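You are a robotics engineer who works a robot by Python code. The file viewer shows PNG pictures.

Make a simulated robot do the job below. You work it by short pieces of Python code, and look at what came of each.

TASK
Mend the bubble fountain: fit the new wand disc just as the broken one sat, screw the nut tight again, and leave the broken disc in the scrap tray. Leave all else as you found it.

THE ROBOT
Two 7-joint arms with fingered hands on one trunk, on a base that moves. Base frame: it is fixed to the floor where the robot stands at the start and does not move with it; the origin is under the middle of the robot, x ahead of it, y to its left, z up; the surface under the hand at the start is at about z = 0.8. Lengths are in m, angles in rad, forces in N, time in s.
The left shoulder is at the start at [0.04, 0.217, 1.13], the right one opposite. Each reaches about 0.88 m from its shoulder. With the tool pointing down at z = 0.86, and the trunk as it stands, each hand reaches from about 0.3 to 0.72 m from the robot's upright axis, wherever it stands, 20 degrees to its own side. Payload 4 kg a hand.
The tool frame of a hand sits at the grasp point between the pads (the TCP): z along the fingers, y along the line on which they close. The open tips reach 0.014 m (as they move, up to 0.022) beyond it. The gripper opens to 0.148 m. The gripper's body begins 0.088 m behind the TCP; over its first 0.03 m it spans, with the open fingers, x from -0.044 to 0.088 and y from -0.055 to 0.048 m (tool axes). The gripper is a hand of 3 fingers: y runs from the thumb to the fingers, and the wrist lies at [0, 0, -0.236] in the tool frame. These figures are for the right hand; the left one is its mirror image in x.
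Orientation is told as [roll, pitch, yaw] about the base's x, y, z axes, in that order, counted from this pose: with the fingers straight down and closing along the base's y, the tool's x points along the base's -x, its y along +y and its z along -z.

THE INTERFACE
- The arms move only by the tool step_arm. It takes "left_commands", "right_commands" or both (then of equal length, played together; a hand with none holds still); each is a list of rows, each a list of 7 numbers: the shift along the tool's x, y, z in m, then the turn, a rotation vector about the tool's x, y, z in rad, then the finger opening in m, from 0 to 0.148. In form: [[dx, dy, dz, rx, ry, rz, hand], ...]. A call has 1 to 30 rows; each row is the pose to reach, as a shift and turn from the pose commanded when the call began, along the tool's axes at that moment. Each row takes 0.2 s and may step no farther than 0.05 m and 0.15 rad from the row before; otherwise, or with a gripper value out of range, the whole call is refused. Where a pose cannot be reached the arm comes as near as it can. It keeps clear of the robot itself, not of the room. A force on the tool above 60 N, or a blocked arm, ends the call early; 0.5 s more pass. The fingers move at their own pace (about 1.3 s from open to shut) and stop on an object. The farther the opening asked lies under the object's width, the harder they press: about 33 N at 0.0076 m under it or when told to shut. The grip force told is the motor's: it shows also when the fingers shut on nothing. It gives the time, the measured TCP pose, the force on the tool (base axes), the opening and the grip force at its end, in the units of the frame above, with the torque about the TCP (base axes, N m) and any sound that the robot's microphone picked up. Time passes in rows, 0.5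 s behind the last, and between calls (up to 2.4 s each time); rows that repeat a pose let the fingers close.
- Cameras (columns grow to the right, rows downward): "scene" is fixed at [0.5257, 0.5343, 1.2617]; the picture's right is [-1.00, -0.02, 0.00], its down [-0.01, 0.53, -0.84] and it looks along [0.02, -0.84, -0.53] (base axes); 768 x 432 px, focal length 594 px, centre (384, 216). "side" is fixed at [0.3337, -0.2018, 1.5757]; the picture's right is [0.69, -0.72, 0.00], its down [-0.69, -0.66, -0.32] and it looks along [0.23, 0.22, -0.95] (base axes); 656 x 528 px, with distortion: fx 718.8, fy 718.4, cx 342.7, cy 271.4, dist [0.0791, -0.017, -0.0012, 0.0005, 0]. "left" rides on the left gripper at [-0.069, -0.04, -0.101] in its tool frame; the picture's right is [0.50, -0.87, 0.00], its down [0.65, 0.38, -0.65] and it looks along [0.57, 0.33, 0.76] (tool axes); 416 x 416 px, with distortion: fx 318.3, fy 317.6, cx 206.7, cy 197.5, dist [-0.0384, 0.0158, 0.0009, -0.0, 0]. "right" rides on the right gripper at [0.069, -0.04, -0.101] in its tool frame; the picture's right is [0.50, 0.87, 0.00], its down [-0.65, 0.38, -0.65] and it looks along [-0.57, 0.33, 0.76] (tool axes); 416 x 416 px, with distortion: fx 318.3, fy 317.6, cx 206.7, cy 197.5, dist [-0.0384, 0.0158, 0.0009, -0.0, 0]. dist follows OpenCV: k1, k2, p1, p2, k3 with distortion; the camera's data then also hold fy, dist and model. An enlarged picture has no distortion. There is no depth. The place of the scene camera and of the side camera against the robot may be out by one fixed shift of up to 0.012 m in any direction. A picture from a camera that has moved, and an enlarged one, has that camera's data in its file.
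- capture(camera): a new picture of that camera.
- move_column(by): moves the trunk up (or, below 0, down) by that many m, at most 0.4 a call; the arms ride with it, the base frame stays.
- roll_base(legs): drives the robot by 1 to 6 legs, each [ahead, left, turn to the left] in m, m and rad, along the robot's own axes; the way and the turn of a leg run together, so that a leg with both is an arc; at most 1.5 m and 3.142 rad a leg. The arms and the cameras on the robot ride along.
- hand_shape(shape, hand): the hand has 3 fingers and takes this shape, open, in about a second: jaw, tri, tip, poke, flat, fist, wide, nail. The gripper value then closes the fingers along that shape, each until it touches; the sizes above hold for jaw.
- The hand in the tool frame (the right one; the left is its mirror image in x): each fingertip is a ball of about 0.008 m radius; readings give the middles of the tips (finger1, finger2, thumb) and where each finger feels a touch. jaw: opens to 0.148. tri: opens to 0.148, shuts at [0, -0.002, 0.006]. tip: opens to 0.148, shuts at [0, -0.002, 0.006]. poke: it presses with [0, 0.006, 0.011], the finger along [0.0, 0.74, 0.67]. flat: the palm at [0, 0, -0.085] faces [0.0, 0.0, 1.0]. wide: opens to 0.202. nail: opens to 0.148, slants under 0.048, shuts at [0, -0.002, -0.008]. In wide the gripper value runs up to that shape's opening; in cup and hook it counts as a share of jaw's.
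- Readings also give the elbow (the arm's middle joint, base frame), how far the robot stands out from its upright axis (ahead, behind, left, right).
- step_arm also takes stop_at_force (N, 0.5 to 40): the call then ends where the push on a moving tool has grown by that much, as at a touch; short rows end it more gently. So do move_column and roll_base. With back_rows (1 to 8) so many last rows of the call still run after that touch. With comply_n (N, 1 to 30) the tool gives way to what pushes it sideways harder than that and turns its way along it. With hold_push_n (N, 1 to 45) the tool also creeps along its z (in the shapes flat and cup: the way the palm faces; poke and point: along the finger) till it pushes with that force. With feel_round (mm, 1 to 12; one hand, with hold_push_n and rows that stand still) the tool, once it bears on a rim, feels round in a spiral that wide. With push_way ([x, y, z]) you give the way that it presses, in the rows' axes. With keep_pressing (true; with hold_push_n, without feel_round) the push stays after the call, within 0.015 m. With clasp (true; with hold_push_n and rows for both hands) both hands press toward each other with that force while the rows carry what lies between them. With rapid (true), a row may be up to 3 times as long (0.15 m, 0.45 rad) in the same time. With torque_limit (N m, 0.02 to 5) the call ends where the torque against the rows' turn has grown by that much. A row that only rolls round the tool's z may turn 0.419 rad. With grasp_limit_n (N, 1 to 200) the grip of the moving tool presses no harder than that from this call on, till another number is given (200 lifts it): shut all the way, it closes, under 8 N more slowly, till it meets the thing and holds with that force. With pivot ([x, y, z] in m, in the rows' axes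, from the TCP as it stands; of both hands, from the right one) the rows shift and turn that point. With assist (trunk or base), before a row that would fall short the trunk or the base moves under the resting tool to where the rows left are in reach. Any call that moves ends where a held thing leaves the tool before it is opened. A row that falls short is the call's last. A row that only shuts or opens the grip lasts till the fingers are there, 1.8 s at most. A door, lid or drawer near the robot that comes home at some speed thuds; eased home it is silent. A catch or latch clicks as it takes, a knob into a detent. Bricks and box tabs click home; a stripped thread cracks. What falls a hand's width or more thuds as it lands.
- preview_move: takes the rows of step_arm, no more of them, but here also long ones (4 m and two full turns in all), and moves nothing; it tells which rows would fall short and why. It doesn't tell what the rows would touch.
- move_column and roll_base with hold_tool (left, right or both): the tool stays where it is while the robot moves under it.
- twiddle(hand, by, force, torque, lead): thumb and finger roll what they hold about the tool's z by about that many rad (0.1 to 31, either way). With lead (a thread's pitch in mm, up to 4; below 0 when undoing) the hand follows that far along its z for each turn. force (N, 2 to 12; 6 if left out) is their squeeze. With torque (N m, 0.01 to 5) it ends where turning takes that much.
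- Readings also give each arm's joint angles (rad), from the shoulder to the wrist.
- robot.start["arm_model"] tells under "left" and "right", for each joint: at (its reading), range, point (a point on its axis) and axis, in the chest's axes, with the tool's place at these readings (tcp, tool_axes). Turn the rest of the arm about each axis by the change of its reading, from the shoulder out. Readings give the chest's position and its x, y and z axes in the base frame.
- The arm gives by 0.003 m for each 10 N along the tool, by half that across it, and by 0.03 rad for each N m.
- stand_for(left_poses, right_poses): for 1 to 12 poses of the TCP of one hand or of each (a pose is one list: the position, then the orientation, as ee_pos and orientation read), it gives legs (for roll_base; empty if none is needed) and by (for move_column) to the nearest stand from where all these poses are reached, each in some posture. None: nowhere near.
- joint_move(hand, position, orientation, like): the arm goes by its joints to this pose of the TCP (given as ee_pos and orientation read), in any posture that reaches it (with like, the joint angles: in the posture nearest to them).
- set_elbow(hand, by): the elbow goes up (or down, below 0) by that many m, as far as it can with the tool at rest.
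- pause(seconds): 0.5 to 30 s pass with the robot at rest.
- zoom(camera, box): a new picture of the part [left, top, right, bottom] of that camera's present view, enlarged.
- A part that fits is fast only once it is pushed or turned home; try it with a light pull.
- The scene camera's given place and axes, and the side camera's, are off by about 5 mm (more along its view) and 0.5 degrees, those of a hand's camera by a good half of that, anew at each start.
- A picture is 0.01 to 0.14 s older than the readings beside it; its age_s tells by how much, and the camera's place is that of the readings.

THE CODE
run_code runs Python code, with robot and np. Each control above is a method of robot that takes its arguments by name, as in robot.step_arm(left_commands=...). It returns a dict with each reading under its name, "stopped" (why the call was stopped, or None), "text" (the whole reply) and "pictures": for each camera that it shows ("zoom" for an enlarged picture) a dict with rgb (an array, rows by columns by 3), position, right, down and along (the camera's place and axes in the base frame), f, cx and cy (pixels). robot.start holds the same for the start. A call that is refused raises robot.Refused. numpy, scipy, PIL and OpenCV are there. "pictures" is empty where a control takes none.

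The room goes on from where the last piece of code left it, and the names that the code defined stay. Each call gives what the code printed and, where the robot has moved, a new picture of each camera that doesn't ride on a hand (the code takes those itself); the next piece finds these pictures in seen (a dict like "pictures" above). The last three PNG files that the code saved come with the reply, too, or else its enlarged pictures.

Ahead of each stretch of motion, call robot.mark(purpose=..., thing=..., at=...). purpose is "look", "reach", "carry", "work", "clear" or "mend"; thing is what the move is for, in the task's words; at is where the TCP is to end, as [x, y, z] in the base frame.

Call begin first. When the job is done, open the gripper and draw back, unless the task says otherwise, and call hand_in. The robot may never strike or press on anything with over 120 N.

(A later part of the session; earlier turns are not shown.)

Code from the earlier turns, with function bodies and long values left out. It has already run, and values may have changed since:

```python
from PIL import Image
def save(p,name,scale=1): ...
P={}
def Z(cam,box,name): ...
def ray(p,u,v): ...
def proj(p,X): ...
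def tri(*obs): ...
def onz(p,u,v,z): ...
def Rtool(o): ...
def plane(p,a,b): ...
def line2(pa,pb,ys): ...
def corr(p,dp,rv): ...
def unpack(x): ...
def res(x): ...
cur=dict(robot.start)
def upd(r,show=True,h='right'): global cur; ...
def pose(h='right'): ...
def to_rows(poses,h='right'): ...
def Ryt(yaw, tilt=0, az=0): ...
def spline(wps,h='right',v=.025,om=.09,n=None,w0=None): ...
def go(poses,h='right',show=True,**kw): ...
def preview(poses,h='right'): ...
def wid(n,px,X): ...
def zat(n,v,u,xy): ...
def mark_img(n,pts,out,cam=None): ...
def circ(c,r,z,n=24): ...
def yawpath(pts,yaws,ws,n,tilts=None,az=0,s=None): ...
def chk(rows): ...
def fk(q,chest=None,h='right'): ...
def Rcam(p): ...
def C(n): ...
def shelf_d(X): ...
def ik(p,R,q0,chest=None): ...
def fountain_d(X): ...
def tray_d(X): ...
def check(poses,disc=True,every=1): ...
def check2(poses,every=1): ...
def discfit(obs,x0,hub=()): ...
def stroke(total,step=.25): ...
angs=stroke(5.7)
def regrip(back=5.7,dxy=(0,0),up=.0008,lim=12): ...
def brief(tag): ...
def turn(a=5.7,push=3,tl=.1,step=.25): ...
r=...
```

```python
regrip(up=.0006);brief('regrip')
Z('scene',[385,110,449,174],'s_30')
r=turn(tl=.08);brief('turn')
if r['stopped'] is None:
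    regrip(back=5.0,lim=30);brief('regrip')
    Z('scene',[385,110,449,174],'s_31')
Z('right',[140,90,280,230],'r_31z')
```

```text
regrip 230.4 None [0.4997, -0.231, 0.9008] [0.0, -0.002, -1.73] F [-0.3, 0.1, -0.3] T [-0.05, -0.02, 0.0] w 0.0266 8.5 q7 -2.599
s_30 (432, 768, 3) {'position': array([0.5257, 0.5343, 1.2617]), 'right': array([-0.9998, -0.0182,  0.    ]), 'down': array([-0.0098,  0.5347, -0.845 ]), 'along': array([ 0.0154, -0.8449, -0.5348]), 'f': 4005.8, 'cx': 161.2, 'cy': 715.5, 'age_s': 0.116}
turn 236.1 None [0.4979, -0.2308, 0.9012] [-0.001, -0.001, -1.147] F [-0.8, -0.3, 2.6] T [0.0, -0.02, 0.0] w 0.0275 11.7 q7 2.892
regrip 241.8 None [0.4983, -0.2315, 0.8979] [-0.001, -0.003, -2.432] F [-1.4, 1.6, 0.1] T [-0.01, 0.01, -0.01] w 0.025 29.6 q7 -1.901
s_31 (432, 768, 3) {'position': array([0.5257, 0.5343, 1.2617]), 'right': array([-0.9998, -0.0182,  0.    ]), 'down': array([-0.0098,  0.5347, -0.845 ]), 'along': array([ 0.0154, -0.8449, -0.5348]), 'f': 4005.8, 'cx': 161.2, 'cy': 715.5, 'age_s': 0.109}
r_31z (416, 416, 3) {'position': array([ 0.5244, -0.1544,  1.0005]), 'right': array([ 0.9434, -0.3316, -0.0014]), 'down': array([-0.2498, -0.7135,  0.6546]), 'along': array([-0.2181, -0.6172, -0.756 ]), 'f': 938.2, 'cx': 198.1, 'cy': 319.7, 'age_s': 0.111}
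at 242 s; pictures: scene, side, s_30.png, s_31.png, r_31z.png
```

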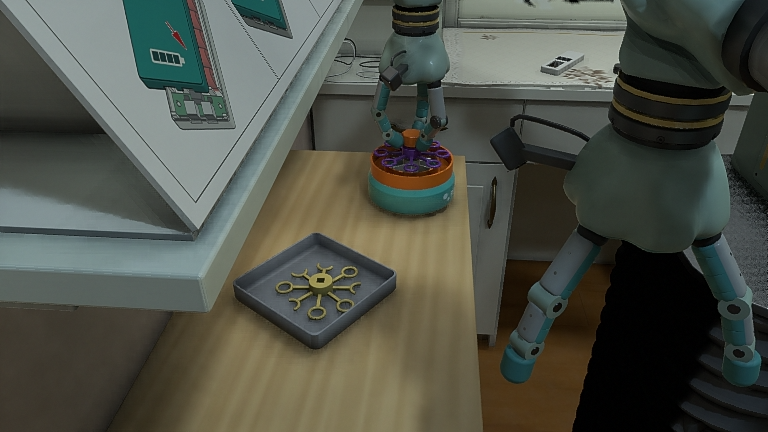

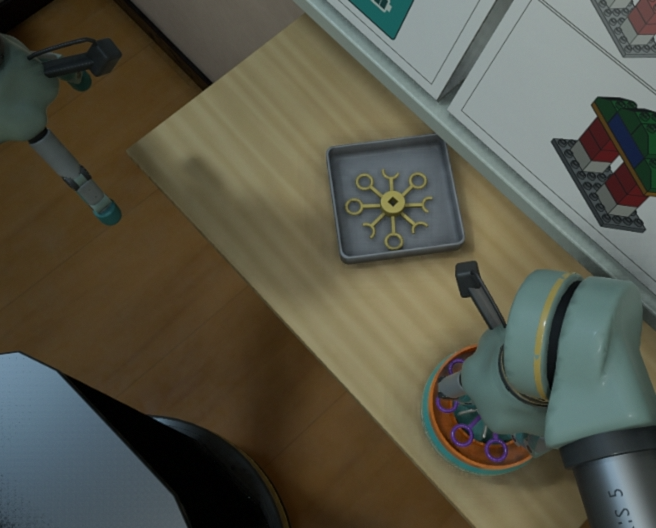

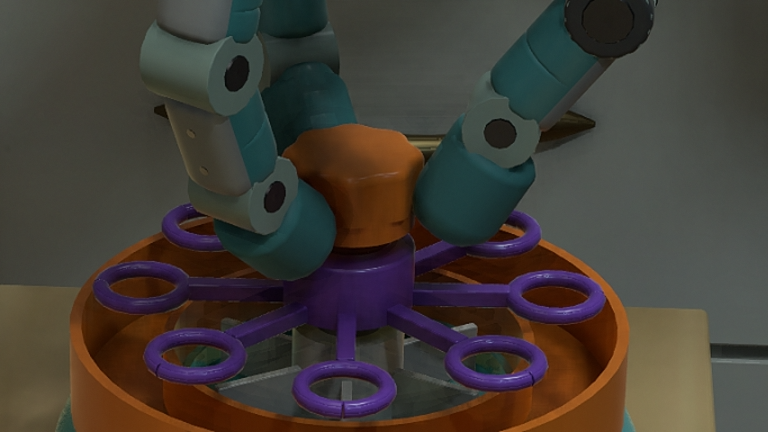

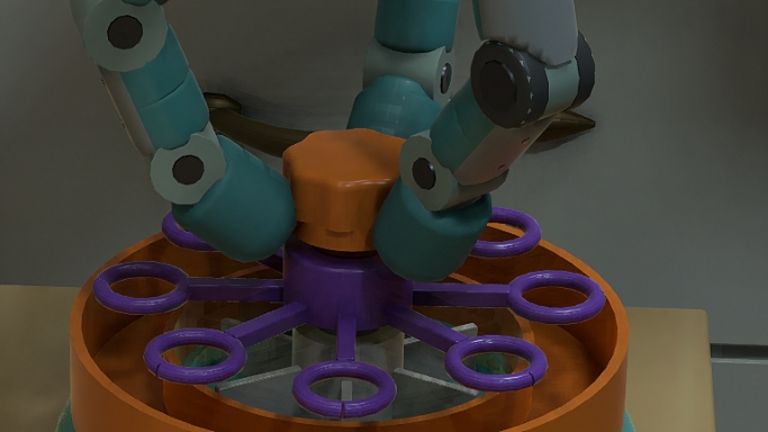

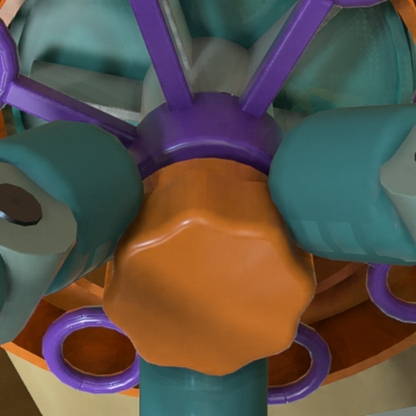

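```python
r=turn(a=3.8,push=6,tl=.08,step=.14);brief('turn');print(r['text'][-350:])
Z('scene',[385,110,449,174],'s_32')
Z('scene',[350,100,478,220],'s_32b')
```

```text
turn 246.2 stopped in row 18 (right hand): the torque grew by the amount asked; the commanded pose is now the measured one [0.5, -0.2318, 0.8988] [-0.008, 0.002, 1.665] F [0.8, -0.1, 2.9] T [-0.03, 0.01, 0.01] w 0.0257 30.2 q7 0.244
vel left (down, up): [-0.203, 0.303]
robot x, y, heading: [-0.0012, -0.0026, -0.001]
stands out: [0.566, 0.276, 0.543, 0.515]
chest position: [0.0045, -0.0002, 1.0329]
chest axes: [[1.0, 0.0, -0.0042], [0.0, 1.0, 0.0], [0.0042, 0.0, 1.0]]
stopped in row 18 (right hand): the torque grew by the amount asked; the commanded pose is now the measured one
s_32 (432, 768, 3) {'position': array([0.5257, 0.5343, 1.2617]), 'right': array([-0.9998, -0.0182,  0.    ]), 'down': array([-0.0098,  0.5347, -0.845 ]), 'along': array([ 0.0154, -0.8449, -0.5348]), 'f': 4005.8, 'cx': 161.2, 'cy': 715.5, 'age_s': 0.107}
s_32b (432, 768, 3) {'position': array([0.5257, 0.5343, 1.2617]), 'right': array([-0.9998, -0.0182,  0.    ]), 'down': array([-0.0098,  0.5347, -0.845 ]), 'along': array([ 0.0154, -0.8449, -0.5348]), 'f': 2136.4, 'cx': 276.0, 'cy': 417.6, 'age_s': 0.107}
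at 246 s; pictures: scene, side, s_32.png, s_32b.png
```

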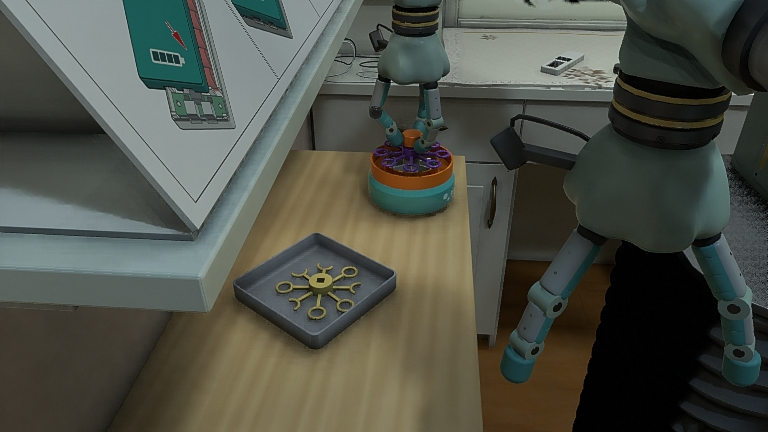

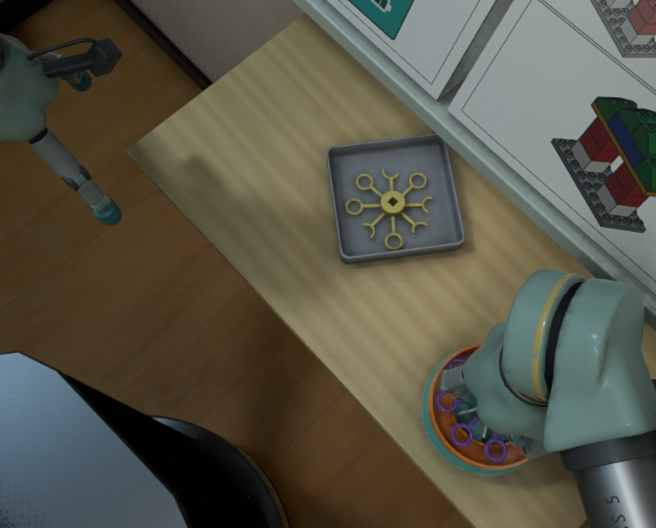

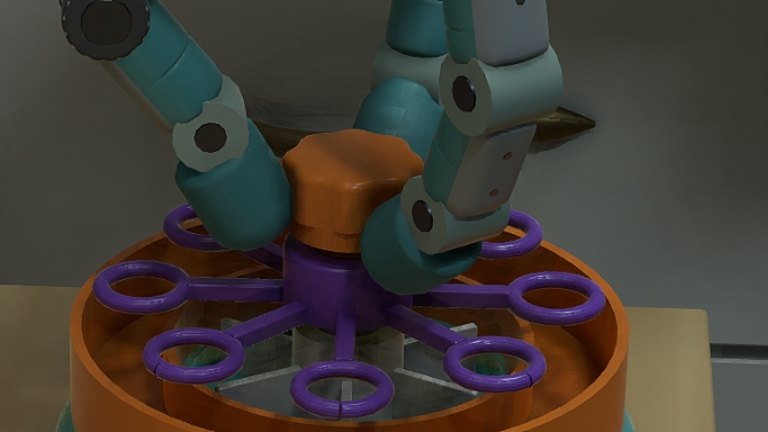

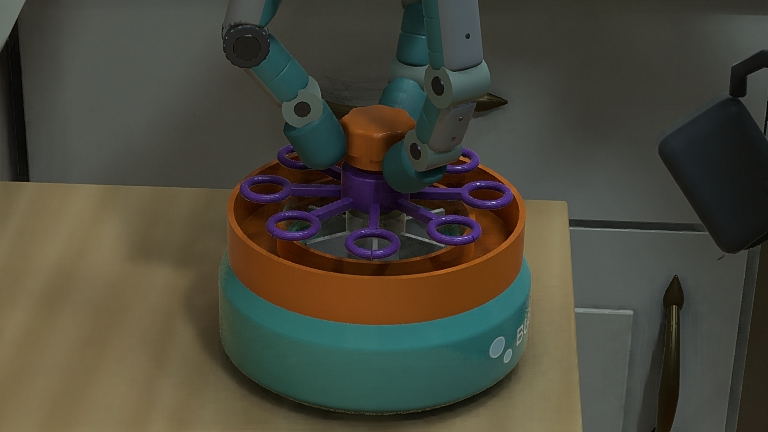

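```python
r=upd(robot.step_arm(right_commands=[[0,0,0,0,0,a,0] for a in(.02,.05,.085,.12,.155,.19,.21,.21,.21)],hold_push_n=10,torque_limit=.22),show=False);brief('snug');print(r.get('right_mean force'),r['text'][-200:])
Z('scene',[385,110,449,174],'s_33')
Z('scene',[350,100,478,220],'s_33b')
```

```text
snug 249.4 None [0.5008, -0.2318, 0.8919] [-0.001, -0.002, 1.46] F [-0.1, -2.4, 9.0] T [0.01, 0.18, 0.14] w 0.0257 29.1 q7 0.443
[0.28, -2.55, 10.08] t x, y, heading: [-0.0012, -0.0026, -0.001]
stands out: [0.564, 0.276, 0.543, 0.515]
chest position: [0.0043, 0.0, 1.0329]
chest axes: [[1.0, 0.0, -0.0034], [0.0, 1.0, -0.0001], [0.0034, 0.0001, 1.0]]
s_33 (432, 768, 3) {'position': array([0.5257, 0.5343, 1.2617]), 'right': array([-0.9998, -0.0182,  0.    ]), 'down': array([-0.0098,  0.5347, -0.845 ]), 'along': array([ 0.0154, -0.8449, -0.5348]), 'f': 4005.8, 'cx': 161.2, 'cy': 715.5, 'age_s': 0.105}
s_33b (432, 768, 3) {'position': array([0.5257, 0.5343, 1.2617]), 'right': array([-0.9998, -0.0182,  0.    ]), 'down': array([-0.0098,  0.5347, -0.845 ]), 'along': array([ 0.0154, -0.8449, -0.5348]), 'f': 2136.4, 'cx': 276.0, 'cy': 417.6, 'age_s': 0.105}
at 249 s; pictures: scene, side, s_33.png, s_33b.png
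```

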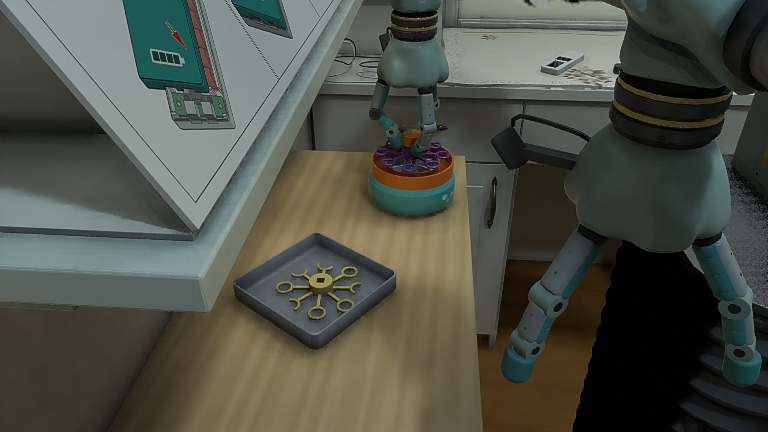

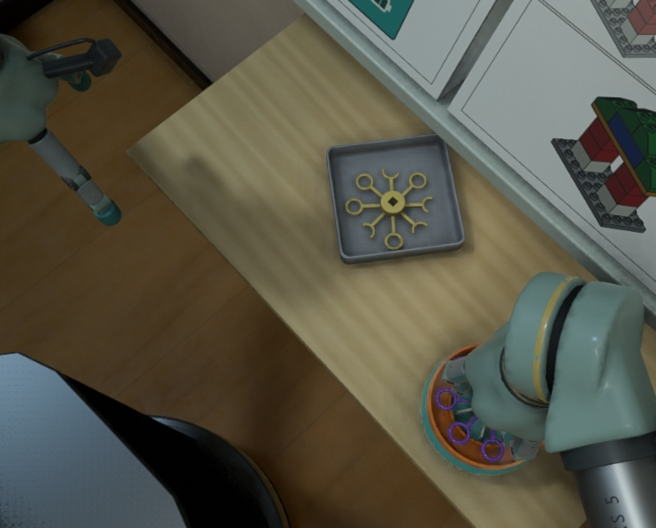

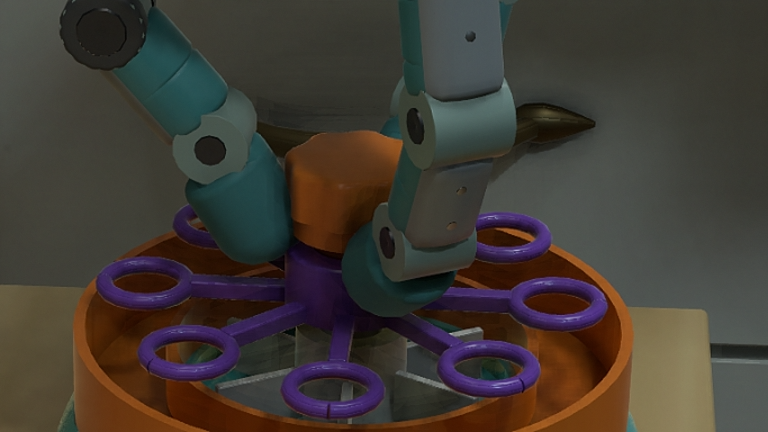

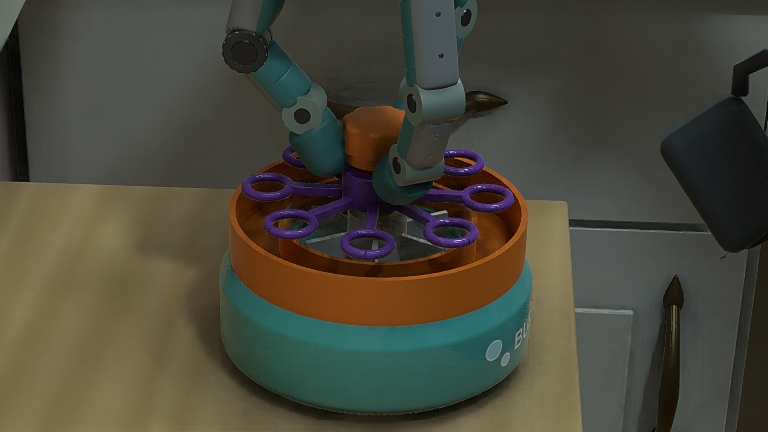

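```python
print(cur['right_touch'],cur['right_fingertips'])
Z('right',[140,100,280,240],'r_33z')
Z('scene',[398,125,430,157],'s_33c')
Image.fromarray(np.hstack([P['s_n']['rgb'][30:300,240:460],P['s_32']['rgb'][97:367,240:460],P['s_33']['rgb'][97:367,240:460]])).resize((1650,675),Image.LANCZOS).save('cmp.png')
```

```text
[[0.0119, 0.0081, 0.0038], [-0.0116, 0.0083, 0.0051], [0.001, -0.0119, 0.0007]] [[0.0159, 0.0093, 0.0038], [-0.0155, 0.0098, 0.0031], [-0.0009, -0.0154, 0.0037]]
r_33z (416, 416, 3) {'position': array([ 0.532 , -0.304 ,  0.9922]), 'right': array([-0.9165, -0.4   , -0.0029]), 'down': array([-0.304 ,  0.692 ,  0.6548]), 'along': array([-0.2599,  0.601 , -0.7557]), 'f': 938.7, 'cx': 198.1, 'cy': 290.1, 'age_s': 0.107}
s_33c (432, 768, 3) {'position': array([0.5257, 0.5343, 1.2617]), 'right': array([-0.9998, -0.0182,  0.    ]), 'down': array([-0.0098,  0.5347, -0.845 ]), 'along': array([ 0.0154, -0.8449, -0.5348]), 'f': 8011.6, 'cx': -21.0, 'cy': 1228.5, 'age_s': 0.105}
at 249 s; pictures: r_33z.png, s_33c.png, cmp.png
```

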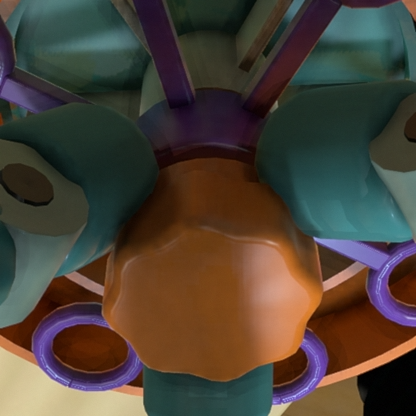

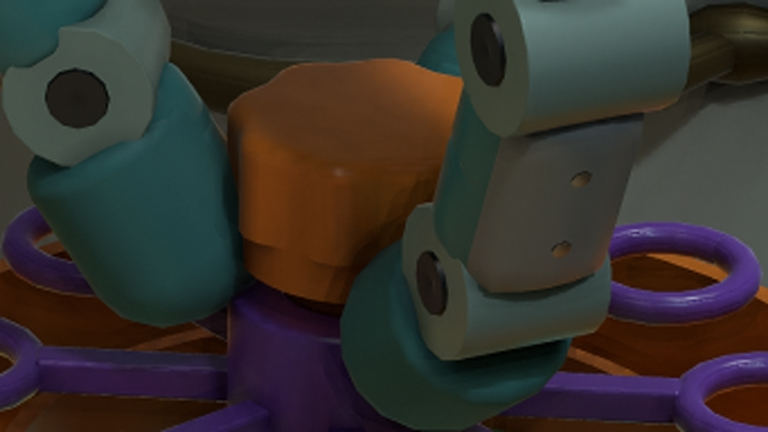

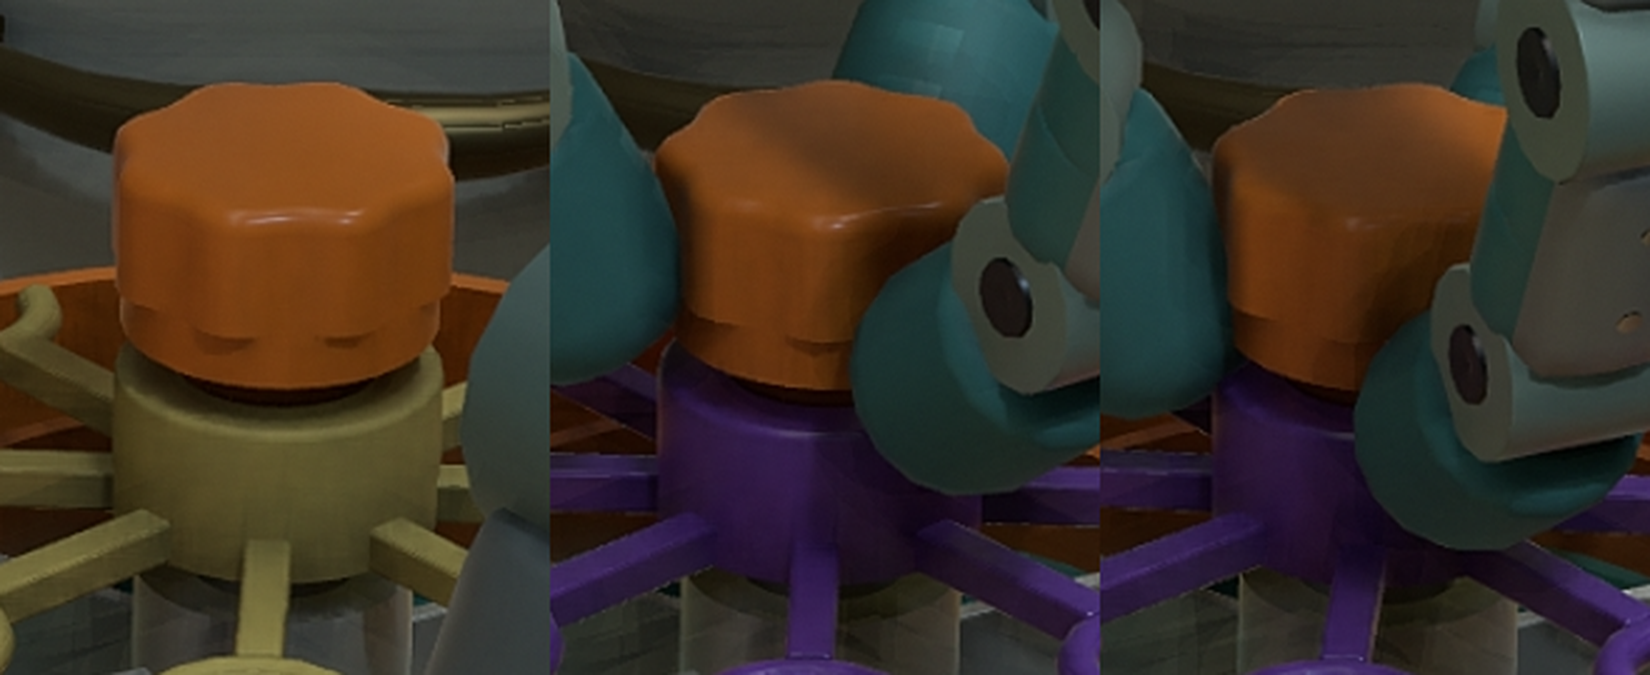

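```python
p,R=pose();R1=Ryt(cur['right_orientation'][2])
robot.mark(purpose='mend',thing='nut',at=[0.4985,-0.231,0.902])
go([(p+[0,0,.003],R,.038),(np.array([.4992,-.2308,.899]),R1,.038),(np.array([.4987,-.2305,.9040]),R1,.038)],show=False);brief('open')
Z('scene',[385,110,449,174],'s_34')
Z('right',[140,90,280,230],'r_34z')
```

```text
open 250.7 None [0.4983, -0.2288, 0.9004] [-0.005, 0.0, 1.456] F [0.8, 0.3, 0.1] T [0.0, 0.01, -0.02] w 0.0384 0.0 q7 0.45
s_34 (432, 768, 3) {'position': array([0.5257, 0.5343, 1.2617]), 'right': array([-0.9998, -0.0182,  0.    ]), 'down': array([-0.0098,  0.5347, -0.845 ]), 'along': array([ 0.0154, -0.8449, -0.5348]), 'f': 4005.8, 'cx': 161.2, 'cy': 715.5, 'age_s': 0.124}
r_34z (416, 416, 3) {'position': array([ 0.5298, -0.3023,  1.0014]), 'right': array([-0.9173, -0.3981, -0.0025]), 'down': array([-0.3034,  0.6949,  0.6519]), 'along': array([-0.2578,  0.5989, -0.7582]), 'f': 938.2, 'cx': 198.1, 'cy': 319.7, 'age_s': 0.126}
at 251 s; pictures: scene, side, s_34.png, r_34z.png
```

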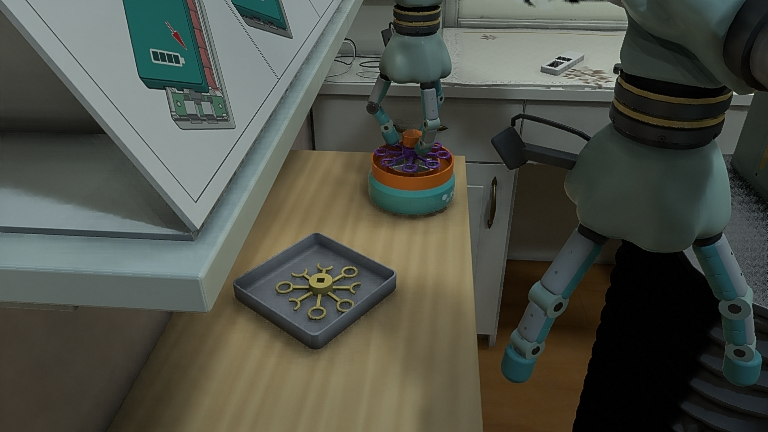

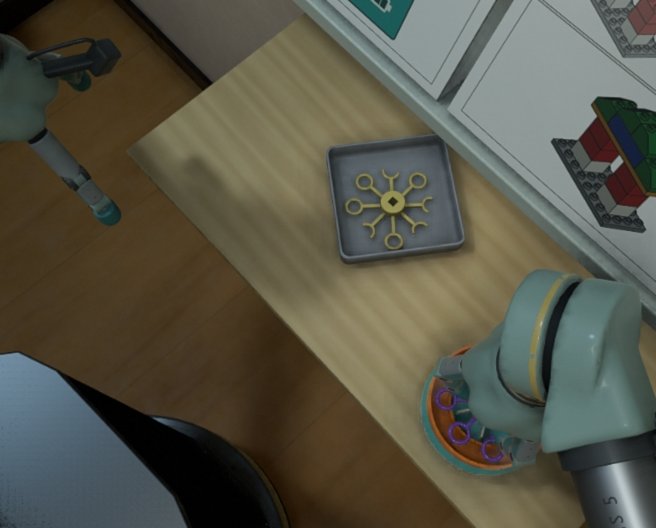

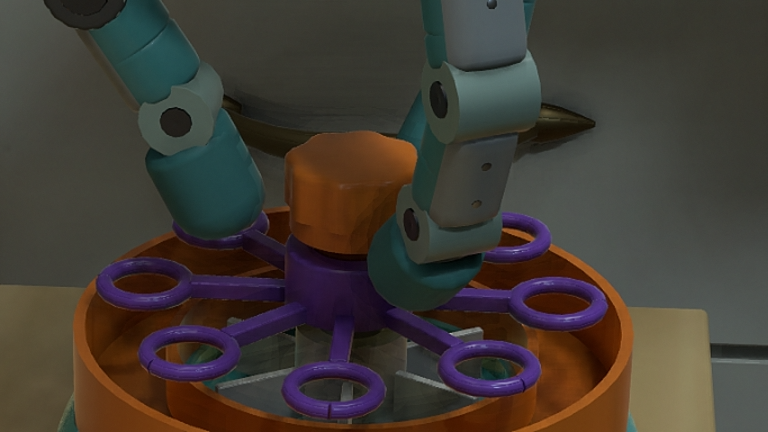

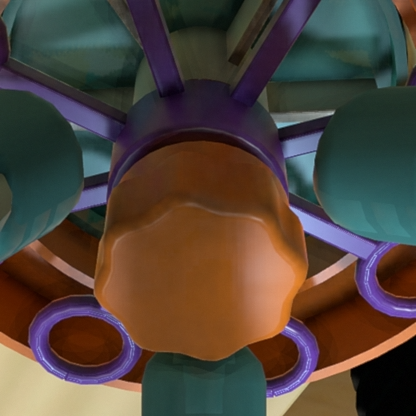

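```python
p,R=pose();q=p+[.0002,-.0008,.0025]
go([(q,R,.034),(q,R,0.0),(q,R,0.0)],show=False,grasp_limit_n=33);brief('grip');print(cur['right_touch'])
Z('scene',[385,110,449,174],'s_35')
robot.mark(purpose='work',thing='nut',at=[0.4985,-0.2297,0.902])
r=upd(robot.step_arm(right_commands=[[0,0,0,0,0,a,0] for a in(0,0,.015,.035,.06,.085,.11,.13)],hold_push_n=6,torque_limit=.22),show=False);brief('snug');print(cur['right_touch'],r['text'][-150:])
Z('scene',[385,110,449,174],'s_36')
Image.fromarray(np.vstack([P['s_35']['rgb'][100:430,60:660],P['s_36']['rgb'][100:430,60:660]])).resize((1200,1320),Image.LANCZOS).save('cmp.png')
```

```text
grip 252.5 None [0.4981, -0.2296, 0.9003] [-0.005, -0.002, 1.456] F [0.5, 0.3, -0.1] T [0.03, 0.01, -0.02] w 0.0259 23.2 q7 0.445
[[0.0123, 0.0065, 0.0046], [-0.0122, 0.0064, 0.0059], [0.0007, -0.0147, 0.0058]]
s_35 (432, 768, 3) {'position': array([0.5257, 0.5343, 1.2617]), 'right': array([-0.9998, -0.0182,  0.    ]), 'down': array([-0.0098,  0.5347, -0.845 ]), 'along': array([ 0.0154, -0.8449, -0.5348]), 'f': 4005.8, 'cx': 161.2, 'cy': 715.5, 'age_s': 0.106}
snug 254.7 None [0.4993, -0.2288, 0.9007] [-0.01, 0.002, 1.334] F [-0.3, 1.2, 4.8] T [-0.04, 0.0, 0.11] w 0.0265 32.9 q7 0.567
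[[0.0139, 0.0069, 0.0047], [-0.0111, 0.0083, 0.0053], [0.0005, -0.0155, 0.0049]] 3, 0.276, 0.544, 0.514]
chest position: [0.0037, -0.0001, 1.0328]
chest axes: [[1.0, 0.0001, -0.0037], [-0.0001, 1.0, -0.0004], [0.0037, 0.0004, 1.0]]
s_36 (432, 768, 3) {'position': array([0.5257, 0.5343, 1.2617]), 'right': array([-0.9998, -0.0182,  0.    ]), 'down': array([-0.0098,  0.5347, -0.845 ]), 'along': array([ 0.0154, -0.8449, -0.5348]), 'f': 4005.8, 'cx': 161.2, 'cy': 715.5, 'age_s': 0.105}
at 255 s; pictures: scene, side, s_35.png, s_36.png, cmp.png
```

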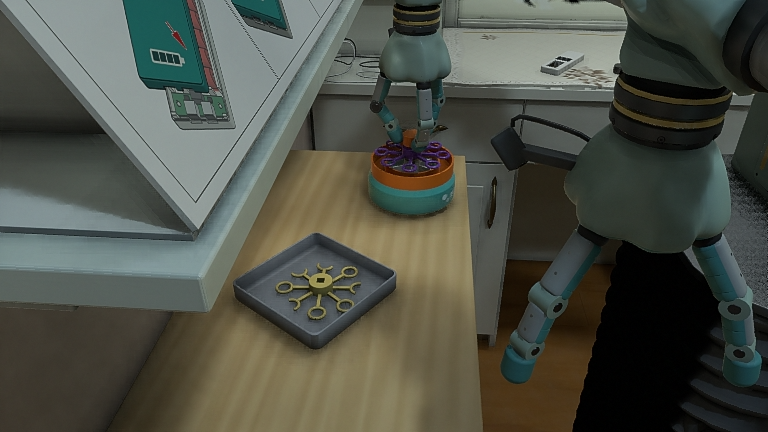

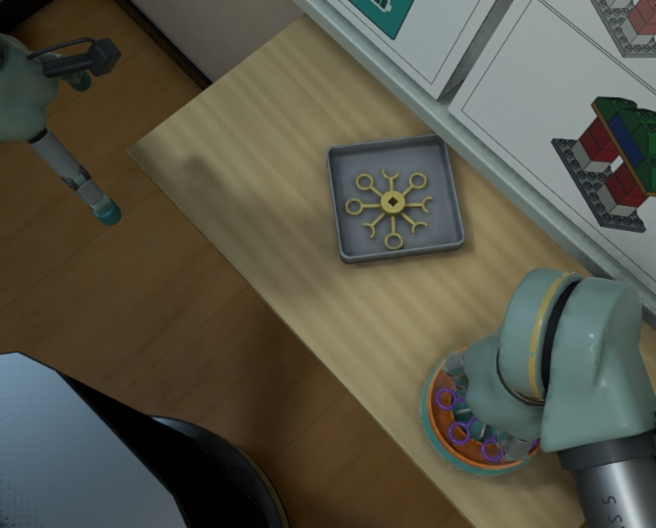

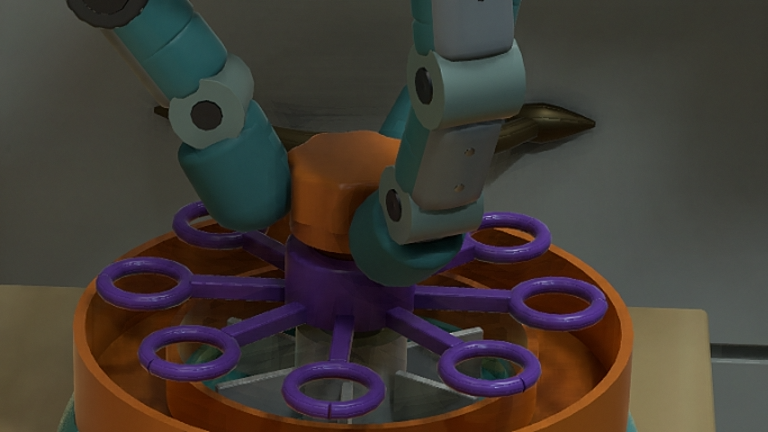

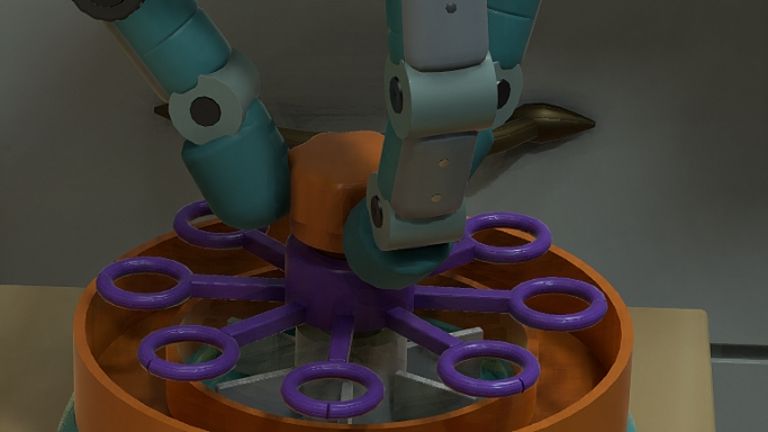

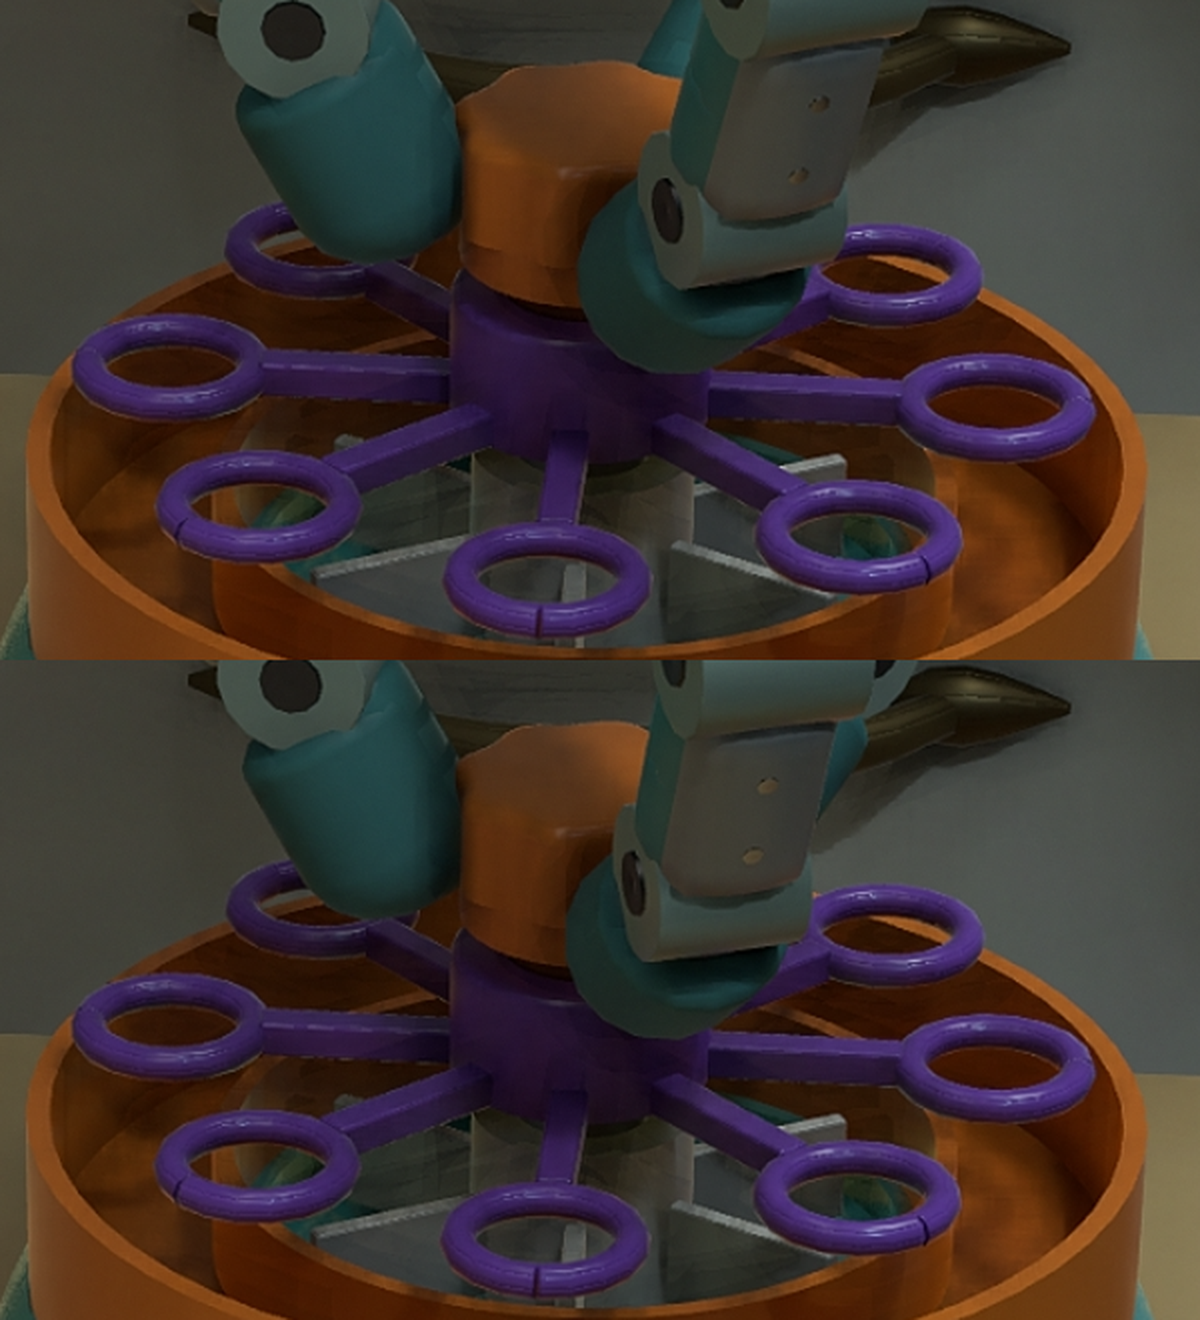

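```python
r=upd(robot.step_arm(right_commands=[[0,0,0,0,0,a,0] for a in(.015,.04,.07,.10,.13,.16,.19,.21)],hold_push_n=6,torque_limit=.12),show=False);brief('snug');print(cur['right_touch'],r['text'][-150:])
Z('scene',[385,110,449,174],'s_37')
Image.fromarray(np.vstack([P['s_36']['rgb'][100:430,60:660],P['s_37']['rgb'][100:430,60:660]])).resize((1200,1320),Image.LANCZOS).save('cmp.png')
Z('right',[140,90,280,230],'r_37z')
```

```text
snug 256.8 None [0.4993, -0.229, 0.9006] [-0.011, -0.001, 1.124] F [0.0, -2.3, 5.0] T [0.0, -0.03, 0.15] w 0.0265 33.0 q7 0.771
[[0.0136, 0.0067, 0.0053], [-0.0112, 0.0072, 0.0046], [0.0005, -0.0151, 0.0048]] 1, 0.276, 0.543, 0.514]
chest position: [0.0035, -0.0005, 1.0328]
chest axes: [[1.0, -0.0001, -0.0036], [0.0001, 1.0, -0.0001], [0.0036, 0.0001, 1.0]]
s_37 (432, 768, 3) {'position': array([0.5257, 0.5343, 1.2617]), 'right': array([-0.9998, -0.0182,  0.    ]), 'down': array([-0.0098,  0.5347, -0.845 ]), 'along': array([ 0.0154, -0.8449, -0.5348]), 'f': 4005.8, 'cx': 161.2, 'cy': 715.5, 'age_s': 0.103}
r_37z (416, 416, 3) {'position': array([ 0.5024, -0.3068,  1.0024]), 'right': array([-0.997 , -0.0769, -0.0096]), 'down': array([-0.0646,  0.7577,  0.6494]), 'along': array([-0.0427,  0.6481, -0.7604]), 'f': 938.2, 'cx': 198.1, 'cy': 319.7, 'age_s': 0.106}
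at 257 s; pictures: scene, side, s_37.png, cmp.png, r_37z.png
```

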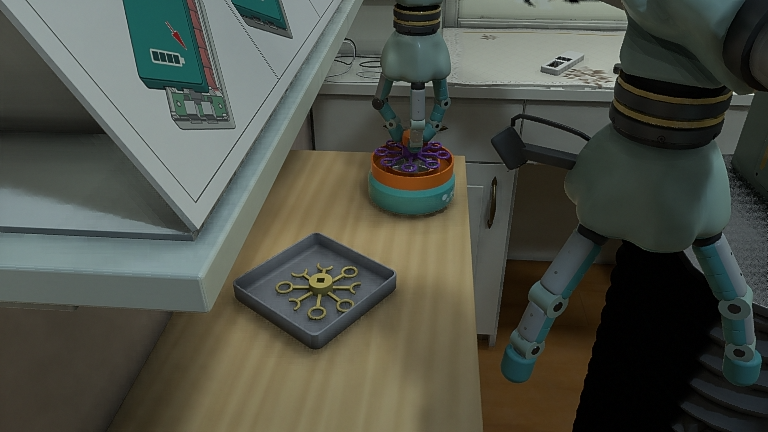

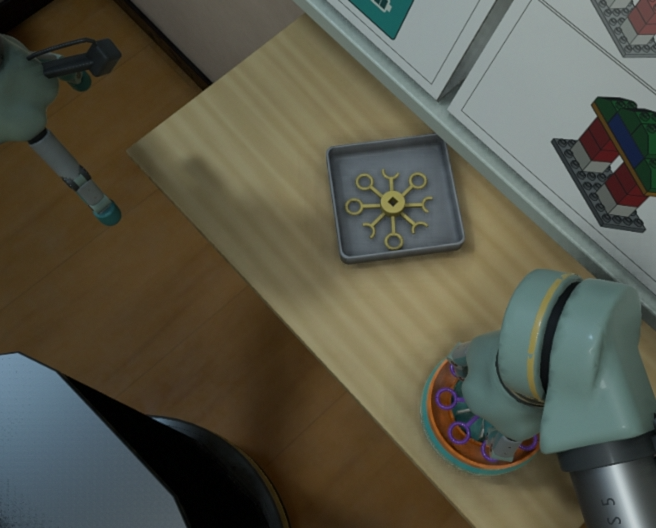

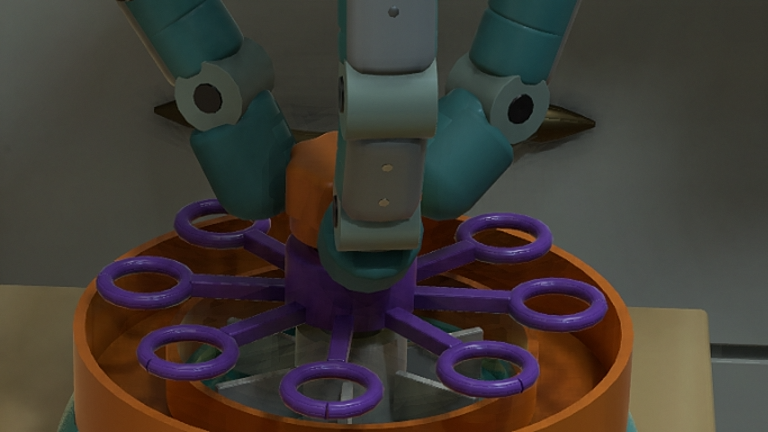

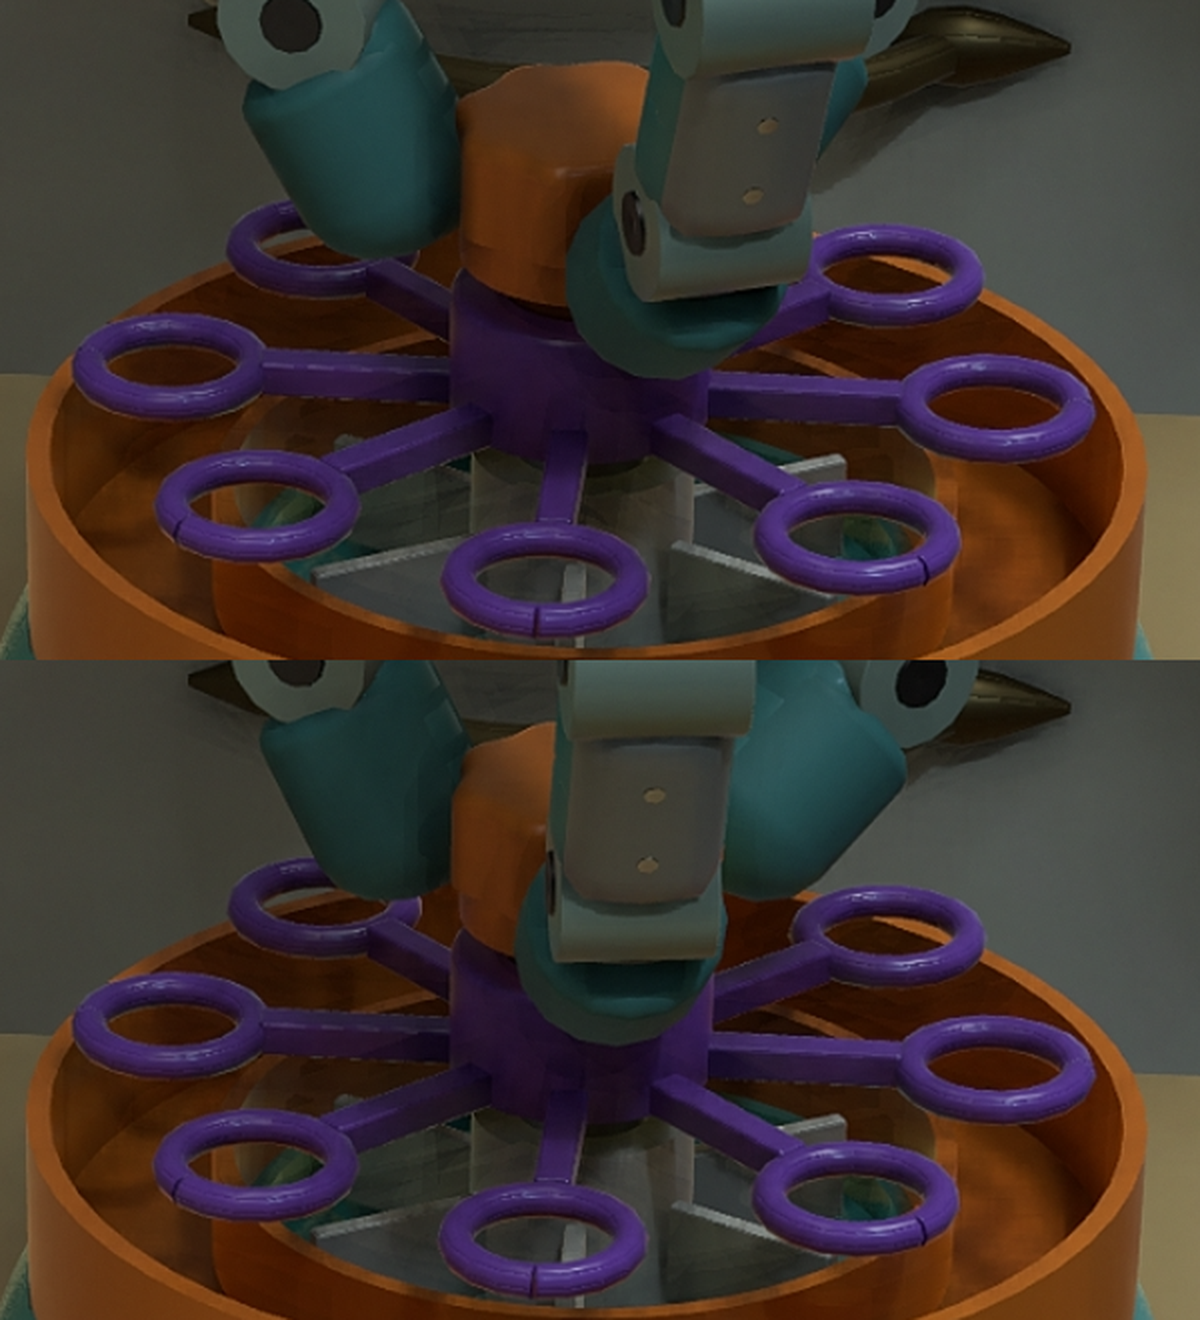

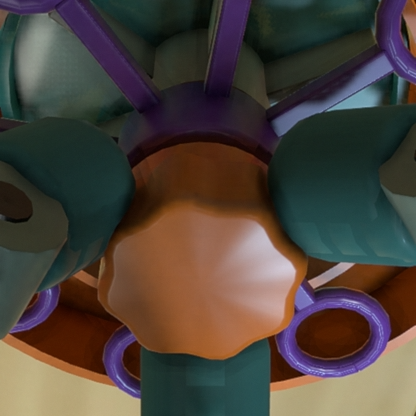

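```python
p,R=pose();y0=cur['right_orientation'][2]
robot.mark(purpose='clear',thing='nut',at=[0.42,-0.30,0.99])
poses=[(p+[0,0,.0015],R,.044)]+yawpath([p+[0,0,.0015],p+[-.002,0,.03],[.47,-.255,.968],[.42,-.30,.99]],[y0,y0,y0-.3,y0-.7],[.044,.05,.10,.148],14,s=[0,4,8.5,13])
print(chk(to_rows(poses)))
go(poses)
Z('scene',[385,120,449,184],'s_fin')
Z('side',[300,120,620,490],'d_fin')
Image.fromarray(np.vstack([P['s_n']['rgb'][30:400,60:660],P['s_fin']['rgb'][30:400,60:660]])).resize((1200,1480),Image.LANCZOS).save('cmp.png')
```

```text
(np.float64(0.01594829223217722), np.float64(0.10198581742503374))
t 260.5 stopped: None
   ee_pos [0.42, -0.3014, 0.9872]
   orientation [0.003, -0.001, 0.415]
   contact_force [-0.2, -1.0, 0.0]
   torque [0.02, 0.01, -0.01]
   width 0.1466
   grasp_force 0.1
   fingertips [[0.0715, 0.0406, 0.0057], [-0.071, 0.0409, 0.0062], [-0.0002, -0.0822, 0.0059]]
   joint angles [2.077, 0.979, -1.618, 1.892, -2.023, 2.307, 1.271]
   elbow [0.243, -0.5044, 1.1445]
   right joints allow a turn about the tool's z of [2.094, -4.363]
   chest position [0.0042, 0.0001, 1.0329]
s_fin (432, 768, 3) {'position': array([0.5257, 0.5343, 1.2617]), 'right': array([-0.9998, -0.0182,  0.    ]), 'down': array([-0.0098,  0.5347, -0.845 ]), 'along': array([ 0.0154, -0.8449, -0.5348]), 'f': 4005.8, 'cx': 161.2, 'cy': 648.0, 'age_s': 0.118}
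d_fin (527, 656, 3) {'position': array([ 0.3337, -0.2018,  1.5757]), 'right': array([ 0.6912, -0.7226,  0.    ]), 'down': array([-0.6854, -0.6556, -0.3169]), 'along': array([ 0.229 ,  0.2191, -0.9485]), 'f': 1029.7, 'cx': 171.1, 'cy': 215.9, 'age_s': 0.105}
at 260 s; pictures: scene, side, s_fin.png, d_fin.png, cmp.png
```

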